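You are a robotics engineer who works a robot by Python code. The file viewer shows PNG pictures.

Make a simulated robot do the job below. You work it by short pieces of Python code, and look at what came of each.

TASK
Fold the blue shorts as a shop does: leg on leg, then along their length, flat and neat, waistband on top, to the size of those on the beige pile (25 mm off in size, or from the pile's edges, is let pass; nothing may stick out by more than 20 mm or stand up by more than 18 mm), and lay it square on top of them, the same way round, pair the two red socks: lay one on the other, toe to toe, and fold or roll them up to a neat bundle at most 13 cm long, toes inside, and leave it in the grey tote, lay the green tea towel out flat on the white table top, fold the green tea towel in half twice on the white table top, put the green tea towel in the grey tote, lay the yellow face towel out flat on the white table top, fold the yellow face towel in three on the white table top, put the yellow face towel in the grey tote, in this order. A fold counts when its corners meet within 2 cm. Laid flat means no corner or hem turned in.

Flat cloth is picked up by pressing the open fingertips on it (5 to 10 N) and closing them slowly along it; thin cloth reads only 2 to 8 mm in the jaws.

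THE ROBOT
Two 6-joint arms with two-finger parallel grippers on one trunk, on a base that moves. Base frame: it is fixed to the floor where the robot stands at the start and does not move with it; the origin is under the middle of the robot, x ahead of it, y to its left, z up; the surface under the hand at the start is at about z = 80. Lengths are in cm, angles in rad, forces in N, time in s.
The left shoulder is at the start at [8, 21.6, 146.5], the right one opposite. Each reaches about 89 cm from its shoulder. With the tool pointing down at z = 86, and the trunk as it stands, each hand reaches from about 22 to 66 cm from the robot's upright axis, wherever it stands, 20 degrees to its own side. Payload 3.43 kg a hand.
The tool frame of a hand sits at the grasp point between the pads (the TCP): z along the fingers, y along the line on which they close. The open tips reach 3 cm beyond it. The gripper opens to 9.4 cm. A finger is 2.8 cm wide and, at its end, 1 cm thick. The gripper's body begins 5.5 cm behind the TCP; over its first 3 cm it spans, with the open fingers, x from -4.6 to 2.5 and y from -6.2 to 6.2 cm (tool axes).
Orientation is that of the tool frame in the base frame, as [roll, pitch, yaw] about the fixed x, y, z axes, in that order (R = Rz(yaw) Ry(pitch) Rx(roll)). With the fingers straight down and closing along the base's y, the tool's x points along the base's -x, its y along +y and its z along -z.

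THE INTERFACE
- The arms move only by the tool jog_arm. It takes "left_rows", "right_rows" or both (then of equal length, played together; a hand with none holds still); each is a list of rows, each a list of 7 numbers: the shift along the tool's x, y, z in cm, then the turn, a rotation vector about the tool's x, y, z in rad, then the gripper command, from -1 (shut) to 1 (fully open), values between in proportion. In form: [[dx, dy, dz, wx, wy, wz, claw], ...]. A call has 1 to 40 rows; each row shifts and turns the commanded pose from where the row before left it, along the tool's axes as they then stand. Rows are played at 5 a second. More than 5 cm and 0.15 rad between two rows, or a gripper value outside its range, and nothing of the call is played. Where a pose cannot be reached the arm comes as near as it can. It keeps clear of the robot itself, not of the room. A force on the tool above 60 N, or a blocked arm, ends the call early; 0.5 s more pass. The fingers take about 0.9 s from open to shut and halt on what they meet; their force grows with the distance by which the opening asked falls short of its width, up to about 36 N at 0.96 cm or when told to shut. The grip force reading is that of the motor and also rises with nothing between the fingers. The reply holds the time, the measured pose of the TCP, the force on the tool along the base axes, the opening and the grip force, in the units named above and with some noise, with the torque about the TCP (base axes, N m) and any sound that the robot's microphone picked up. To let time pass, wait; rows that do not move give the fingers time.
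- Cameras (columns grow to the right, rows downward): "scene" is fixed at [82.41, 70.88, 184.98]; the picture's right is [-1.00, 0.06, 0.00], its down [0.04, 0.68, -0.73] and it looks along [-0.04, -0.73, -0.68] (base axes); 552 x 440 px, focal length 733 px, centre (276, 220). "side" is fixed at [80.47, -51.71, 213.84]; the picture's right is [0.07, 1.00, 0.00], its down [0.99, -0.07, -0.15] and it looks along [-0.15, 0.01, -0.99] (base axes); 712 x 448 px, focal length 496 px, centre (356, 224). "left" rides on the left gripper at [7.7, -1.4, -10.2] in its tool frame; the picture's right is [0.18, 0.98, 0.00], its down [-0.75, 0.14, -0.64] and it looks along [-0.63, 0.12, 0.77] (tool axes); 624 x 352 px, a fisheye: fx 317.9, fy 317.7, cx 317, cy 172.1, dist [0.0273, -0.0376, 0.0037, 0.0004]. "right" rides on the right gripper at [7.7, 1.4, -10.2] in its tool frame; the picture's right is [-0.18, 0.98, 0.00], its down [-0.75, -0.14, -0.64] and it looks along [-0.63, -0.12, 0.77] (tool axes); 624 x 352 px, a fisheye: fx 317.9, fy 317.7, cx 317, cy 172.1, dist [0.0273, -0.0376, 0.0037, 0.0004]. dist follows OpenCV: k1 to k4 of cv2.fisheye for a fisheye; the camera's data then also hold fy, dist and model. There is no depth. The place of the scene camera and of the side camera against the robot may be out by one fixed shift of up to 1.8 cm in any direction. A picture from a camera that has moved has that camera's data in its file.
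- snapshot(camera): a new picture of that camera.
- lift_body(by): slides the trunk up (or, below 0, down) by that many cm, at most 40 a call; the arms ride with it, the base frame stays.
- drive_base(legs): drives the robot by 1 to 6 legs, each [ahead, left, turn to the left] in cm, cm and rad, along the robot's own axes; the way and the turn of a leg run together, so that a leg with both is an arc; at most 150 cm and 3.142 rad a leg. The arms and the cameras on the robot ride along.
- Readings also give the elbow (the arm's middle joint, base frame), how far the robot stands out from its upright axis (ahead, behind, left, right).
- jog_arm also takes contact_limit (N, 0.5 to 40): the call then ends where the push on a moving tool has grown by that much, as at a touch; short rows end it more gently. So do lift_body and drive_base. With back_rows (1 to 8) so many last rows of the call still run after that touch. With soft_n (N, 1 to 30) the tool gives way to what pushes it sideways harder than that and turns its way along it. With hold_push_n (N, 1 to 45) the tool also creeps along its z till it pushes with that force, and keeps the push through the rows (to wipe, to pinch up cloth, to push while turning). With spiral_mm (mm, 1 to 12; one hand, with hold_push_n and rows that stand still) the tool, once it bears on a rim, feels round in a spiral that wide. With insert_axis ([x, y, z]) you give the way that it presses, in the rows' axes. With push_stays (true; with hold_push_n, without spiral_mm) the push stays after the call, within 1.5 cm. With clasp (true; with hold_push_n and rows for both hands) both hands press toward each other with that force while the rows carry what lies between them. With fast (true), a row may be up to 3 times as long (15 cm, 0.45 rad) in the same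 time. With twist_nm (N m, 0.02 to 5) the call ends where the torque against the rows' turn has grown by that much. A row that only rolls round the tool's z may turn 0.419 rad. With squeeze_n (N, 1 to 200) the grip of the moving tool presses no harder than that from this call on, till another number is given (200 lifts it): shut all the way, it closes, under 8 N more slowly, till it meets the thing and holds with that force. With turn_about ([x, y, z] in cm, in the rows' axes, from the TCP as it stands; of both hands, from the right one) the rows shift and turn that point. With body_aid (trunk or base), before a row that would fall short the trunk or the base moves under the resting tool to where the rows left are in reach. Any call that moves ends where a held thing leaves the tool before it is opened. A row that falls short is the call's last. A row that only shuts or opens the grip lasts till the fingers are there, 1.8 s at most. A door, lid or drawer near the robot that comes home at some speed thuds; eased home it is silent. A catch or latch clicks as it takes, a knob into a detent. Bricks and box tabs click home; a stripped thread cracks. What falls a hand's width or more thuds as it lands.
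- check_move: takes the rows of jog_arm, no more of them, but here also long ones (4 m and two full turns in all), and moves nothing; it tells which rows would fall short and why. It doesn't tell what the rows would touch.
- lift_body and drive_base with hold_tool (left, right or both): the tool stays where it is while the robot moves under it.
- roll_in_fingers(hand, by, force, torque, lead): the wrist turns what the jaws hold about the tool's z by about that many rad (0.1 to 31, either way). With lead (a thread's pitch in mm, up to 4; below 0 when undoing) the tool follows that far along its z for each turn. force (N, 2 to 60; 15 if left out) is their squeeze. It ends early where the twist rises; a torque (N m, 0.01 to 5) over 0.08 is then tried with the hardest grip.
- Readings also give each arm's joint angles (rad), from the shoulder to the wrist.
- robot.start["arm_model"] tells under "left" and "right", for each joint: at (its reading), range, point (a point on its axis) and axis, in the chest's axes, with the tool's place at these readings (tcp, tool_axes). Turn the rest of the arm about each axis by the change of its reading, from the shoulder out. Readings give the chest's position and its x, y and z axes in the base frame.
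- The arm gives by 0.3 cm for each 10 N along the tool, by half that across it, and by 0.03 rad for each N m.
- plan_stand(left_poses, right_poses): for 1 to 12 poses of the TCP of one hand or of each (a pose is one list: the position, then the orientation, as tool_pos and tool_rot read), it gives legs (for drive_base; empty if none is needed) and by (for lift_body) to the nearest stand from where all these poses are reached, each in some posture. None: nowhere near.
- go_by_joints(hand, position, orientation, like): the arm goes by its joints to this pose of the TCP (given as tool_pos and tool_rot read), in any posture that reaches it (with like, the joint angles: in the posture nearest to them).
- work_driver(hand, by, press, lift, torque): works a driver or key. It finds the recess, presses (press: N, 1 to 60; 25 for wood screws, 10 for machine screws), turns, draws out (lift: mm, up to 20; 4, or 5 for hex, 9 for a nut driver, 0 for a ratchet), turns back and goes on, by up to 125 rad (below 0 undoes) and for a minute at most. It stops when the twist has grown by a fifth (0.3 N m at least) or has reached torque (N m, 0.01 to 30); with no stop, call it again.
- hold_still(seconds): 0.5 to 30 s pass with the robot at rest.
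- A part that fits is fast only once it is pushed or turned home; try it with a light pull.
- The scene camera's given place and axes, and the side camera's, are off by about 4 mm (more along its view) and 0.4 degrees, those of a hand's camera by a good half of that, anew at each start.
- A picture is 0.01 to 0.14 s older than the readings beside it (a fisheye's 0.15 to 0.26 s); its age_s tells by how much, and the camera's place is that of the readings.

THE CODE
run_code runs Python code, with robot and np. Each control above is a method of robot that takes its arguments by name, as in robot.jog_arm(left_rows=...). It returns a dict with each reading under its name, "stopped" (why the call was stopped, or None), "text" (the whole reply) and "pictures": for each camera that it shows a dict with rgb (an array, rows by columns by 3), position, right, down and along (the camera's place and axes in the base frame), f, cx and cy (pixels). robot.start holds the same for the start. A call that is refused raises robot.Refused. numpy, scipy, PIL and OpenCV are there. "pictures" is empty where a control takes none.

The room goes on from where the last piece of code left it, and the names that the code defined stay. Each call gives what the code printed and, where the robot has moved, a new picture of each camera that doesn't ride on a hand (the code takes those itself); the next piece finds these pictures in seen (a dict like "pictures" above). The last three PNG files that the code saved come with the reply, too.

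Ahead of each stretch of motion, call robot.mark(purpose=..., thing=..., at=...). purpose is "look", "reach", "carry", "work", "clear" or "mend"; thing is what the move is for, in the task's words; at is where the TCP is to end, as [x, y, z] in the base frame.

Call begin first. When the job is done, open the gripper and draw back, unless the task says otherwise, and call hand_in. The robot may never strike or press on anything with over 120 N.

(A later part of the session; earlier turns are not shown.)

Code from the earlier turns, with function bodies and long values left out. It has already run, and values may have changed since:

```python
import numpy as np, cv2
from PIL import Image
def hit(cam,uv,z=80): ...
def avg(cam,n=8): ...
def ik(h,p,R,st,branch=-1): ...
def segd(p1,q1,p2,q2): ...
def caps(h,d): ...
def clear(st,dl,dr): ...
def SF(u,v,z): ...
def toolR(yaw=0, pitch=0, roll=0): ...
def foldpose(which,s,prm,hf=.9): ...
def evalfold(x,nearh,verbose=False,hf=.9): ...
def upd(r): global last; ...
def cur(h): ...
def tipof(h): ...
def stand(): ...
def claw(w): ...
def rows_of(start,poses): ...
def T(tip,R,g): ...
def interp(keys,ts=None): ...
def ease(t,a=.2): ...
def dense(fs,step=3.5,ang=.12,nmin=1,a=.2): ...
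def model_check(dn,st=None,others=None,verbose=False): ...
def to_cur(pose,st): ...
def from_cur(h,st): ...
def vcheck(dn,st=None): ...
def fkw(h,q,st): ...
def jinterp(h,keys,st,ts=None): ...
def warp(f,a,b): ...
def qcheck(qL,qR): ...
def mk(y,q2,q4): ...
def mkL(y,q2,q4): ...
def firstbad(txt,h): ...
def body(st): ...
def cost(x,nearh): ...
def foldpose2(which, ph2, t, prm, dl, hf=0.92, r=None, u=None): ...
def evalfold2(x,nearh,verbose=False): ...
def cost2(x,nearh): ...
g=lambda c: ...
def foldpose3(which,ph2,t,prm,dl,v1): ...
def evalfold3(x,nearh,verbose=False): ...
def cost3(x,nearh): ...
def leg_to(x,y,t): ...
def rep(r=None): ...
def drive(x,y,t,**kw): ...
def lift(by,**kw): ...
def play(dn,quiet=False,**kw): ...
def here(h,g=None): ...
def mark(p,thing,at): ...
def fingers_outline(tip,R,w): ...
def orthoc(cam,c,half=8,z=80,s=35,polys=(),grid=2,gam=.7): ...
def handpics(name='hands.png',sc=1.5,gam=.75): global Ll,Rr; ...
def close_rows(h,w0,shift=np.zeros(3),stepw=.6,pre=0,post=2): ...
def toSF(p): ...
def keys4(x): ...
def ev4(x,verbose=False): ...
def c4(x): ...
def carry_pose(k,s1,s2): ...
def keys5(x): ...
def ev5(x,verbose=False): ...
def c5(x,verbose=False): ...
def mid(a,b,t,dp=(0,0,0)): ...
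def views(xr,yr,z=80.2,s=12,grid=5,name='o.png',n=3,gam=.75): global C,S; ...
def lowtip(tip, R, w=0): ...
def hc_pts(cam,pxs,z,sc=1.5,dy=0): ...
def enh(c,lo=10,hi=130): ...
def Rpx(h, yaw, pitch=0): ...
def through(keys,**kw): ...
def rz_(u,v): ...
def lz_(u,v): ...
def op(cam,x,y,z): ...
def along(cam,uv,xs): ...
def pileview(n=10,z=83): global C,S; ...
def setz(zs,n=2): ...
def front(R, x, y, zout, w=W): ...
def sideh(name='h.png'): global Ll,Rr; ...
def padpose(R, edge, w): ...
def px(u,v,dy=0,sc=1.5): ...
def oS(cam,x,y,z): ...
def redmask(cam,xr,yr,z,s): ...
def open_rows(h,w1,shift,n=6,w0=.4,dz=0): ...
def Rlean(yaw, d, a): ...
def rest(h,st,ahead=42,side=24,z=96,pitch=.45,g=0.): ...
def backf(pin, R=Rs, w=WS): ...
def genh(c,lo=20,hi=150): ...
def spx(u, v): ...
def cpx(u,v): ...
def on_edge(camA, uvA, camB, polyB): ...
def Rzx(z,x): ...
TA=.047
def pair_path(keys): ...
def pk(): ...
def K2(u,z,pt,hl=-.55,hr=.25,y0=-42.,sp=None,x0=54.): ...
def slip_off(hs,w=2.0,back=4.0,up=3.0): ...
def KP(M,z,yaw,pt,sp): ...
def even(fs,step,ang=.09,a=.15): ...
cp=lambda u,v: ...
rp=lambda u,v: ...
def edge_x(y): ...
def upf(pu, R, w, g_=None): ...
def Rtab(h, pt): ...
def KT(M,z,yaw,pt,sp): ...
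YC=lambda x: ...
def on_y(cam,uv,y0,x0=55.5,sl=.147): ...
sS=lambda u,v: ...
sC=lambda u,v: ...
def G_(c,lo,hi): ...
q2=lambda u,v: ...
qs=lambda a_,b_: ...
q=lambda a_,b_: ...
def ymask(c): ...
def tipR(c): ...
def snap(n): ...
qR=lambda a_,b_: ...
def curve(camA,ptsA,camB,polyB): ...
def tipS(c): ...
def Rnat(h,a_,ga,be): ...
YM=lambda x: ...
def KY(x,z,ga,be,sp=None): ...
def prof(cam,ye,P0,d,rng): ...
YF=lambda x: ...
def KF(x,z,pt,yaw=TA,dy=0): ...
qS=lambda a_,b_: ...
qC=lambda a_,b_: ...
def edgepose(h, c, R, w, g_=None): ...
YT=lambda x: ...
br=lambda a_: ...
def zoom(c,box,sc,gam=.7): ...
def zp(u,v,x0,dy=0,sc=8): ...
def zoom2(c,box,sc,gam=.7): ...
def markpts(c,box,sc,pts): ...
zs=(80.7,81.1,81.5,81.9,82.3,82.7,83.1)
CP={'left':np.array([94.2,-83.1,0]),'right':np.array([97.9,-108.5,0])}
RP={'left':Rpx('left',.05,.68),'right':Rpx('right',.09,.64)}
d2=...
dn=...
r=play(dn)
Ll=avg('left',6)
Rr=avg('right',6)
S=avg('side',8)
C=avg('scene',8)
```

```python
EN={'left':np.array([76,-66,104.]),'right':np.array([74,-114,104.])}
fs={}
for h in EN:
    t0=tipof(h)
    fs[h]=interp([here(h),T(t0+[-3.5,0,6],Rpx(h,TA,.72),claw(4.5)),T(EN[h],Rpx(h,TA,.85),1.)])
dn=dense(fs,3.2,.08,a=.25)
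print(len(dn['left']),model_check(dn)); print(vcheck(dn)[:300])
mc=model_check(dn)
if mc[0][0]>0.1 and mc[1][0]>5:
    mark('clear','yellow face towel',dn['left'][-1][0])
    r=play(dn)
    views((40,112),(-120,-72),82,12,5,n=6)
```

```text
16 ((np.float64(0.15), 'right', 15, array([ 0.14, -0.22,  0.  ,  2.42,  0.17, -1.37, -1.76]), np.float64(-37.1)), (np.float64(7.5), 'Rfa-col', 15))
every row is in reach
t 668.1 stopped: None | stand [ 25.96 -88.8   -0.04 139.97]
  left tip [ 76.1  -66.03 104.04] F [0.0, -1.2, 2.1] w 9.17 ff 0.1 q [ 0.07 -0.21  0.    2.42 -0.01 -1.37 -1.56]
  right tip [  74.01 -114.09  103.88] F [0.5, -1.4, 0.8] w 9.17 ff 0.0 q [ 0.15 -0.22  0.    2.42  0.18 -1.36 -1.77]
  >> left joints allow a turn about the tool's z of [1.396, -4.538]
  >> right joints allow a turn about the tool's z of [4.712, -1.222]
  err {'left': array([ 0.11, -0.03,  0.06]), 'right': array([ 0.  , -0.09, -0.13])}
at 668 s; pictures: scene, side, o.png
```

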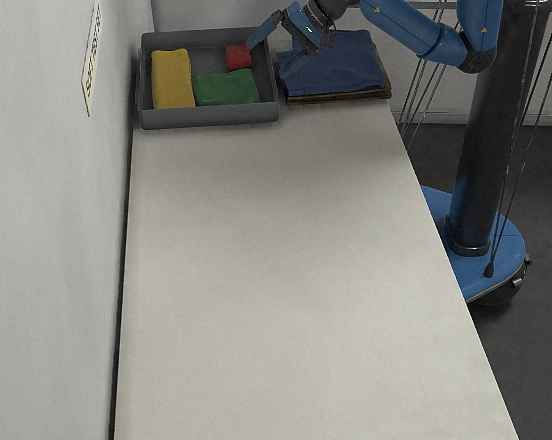

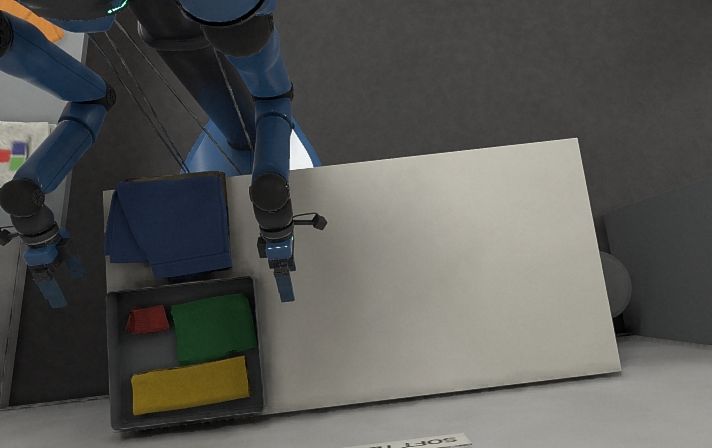

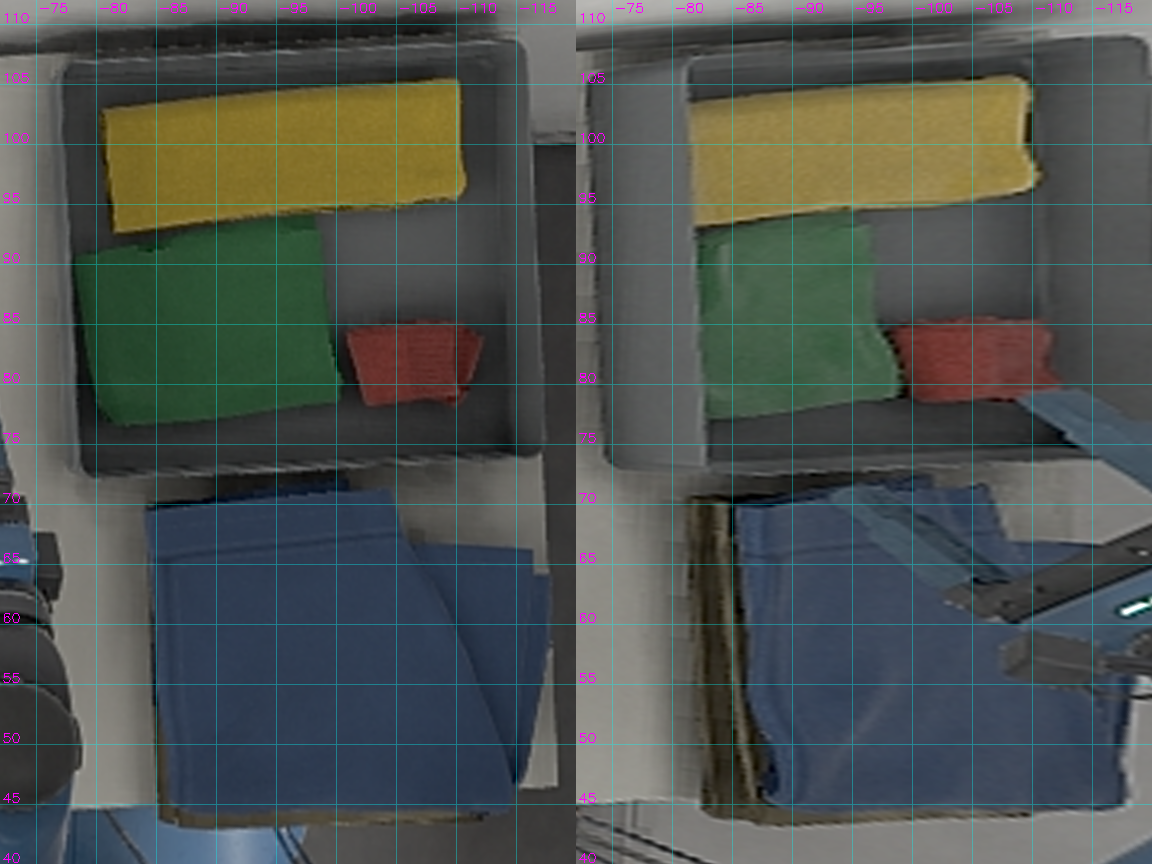

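```python
handpics()
S=avg('side',10); C=avg('scene',10)
Image.fromarray(zoom2(S,(95,160,275,440),4)).save('z.png')
Image.fromarray(zoom2(C,(130,10,400,135),5)).save('z2.png')
```

```text
at 668 s; pictures: hands.png, z.png, z2.png
```

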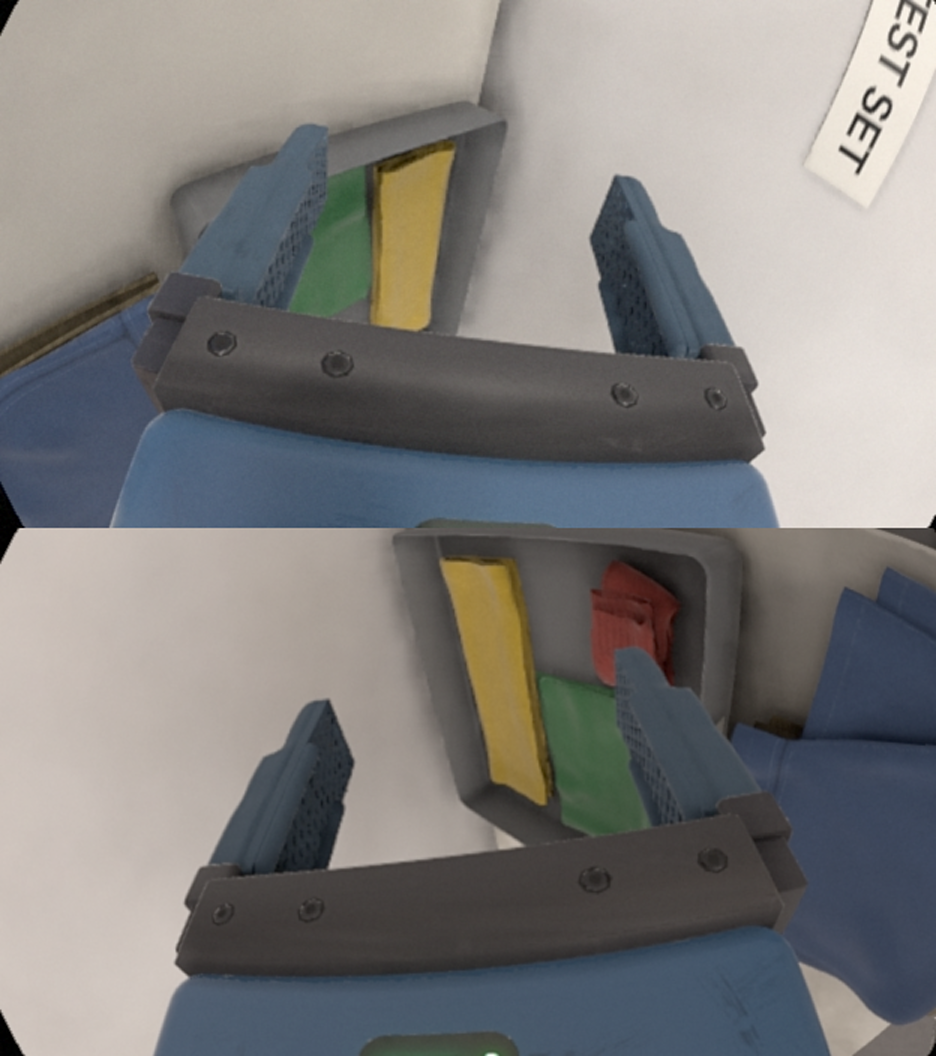

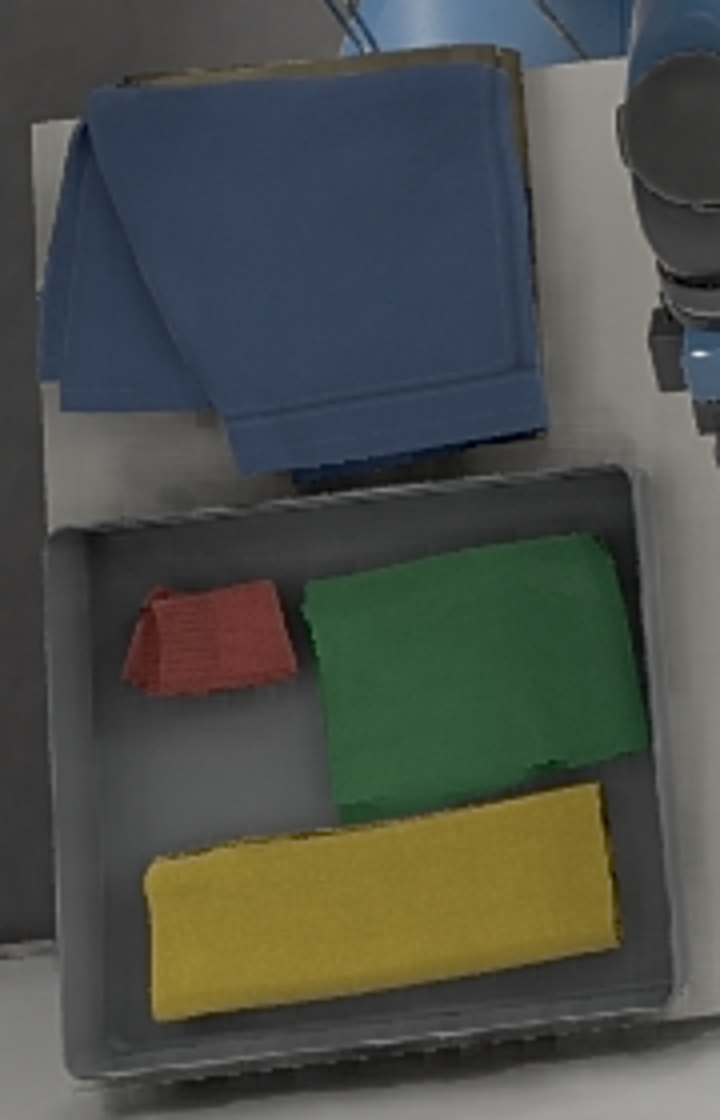

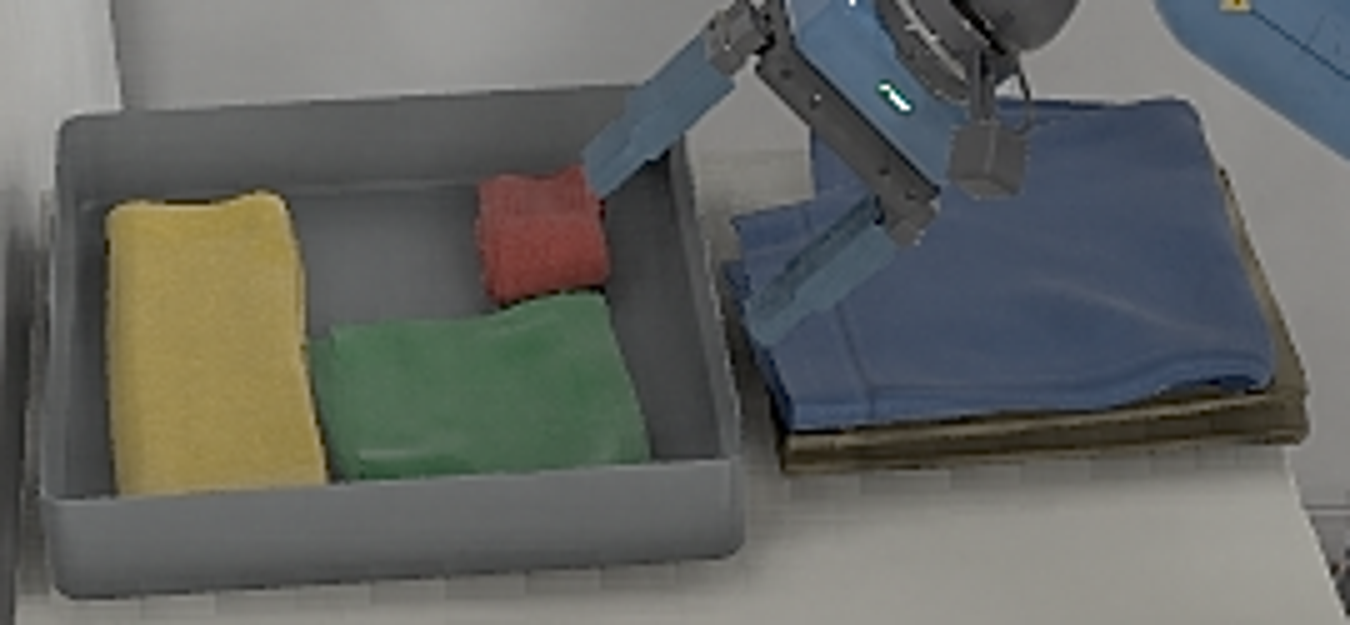

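Request:
hand_in()

```text
Handed in.
```

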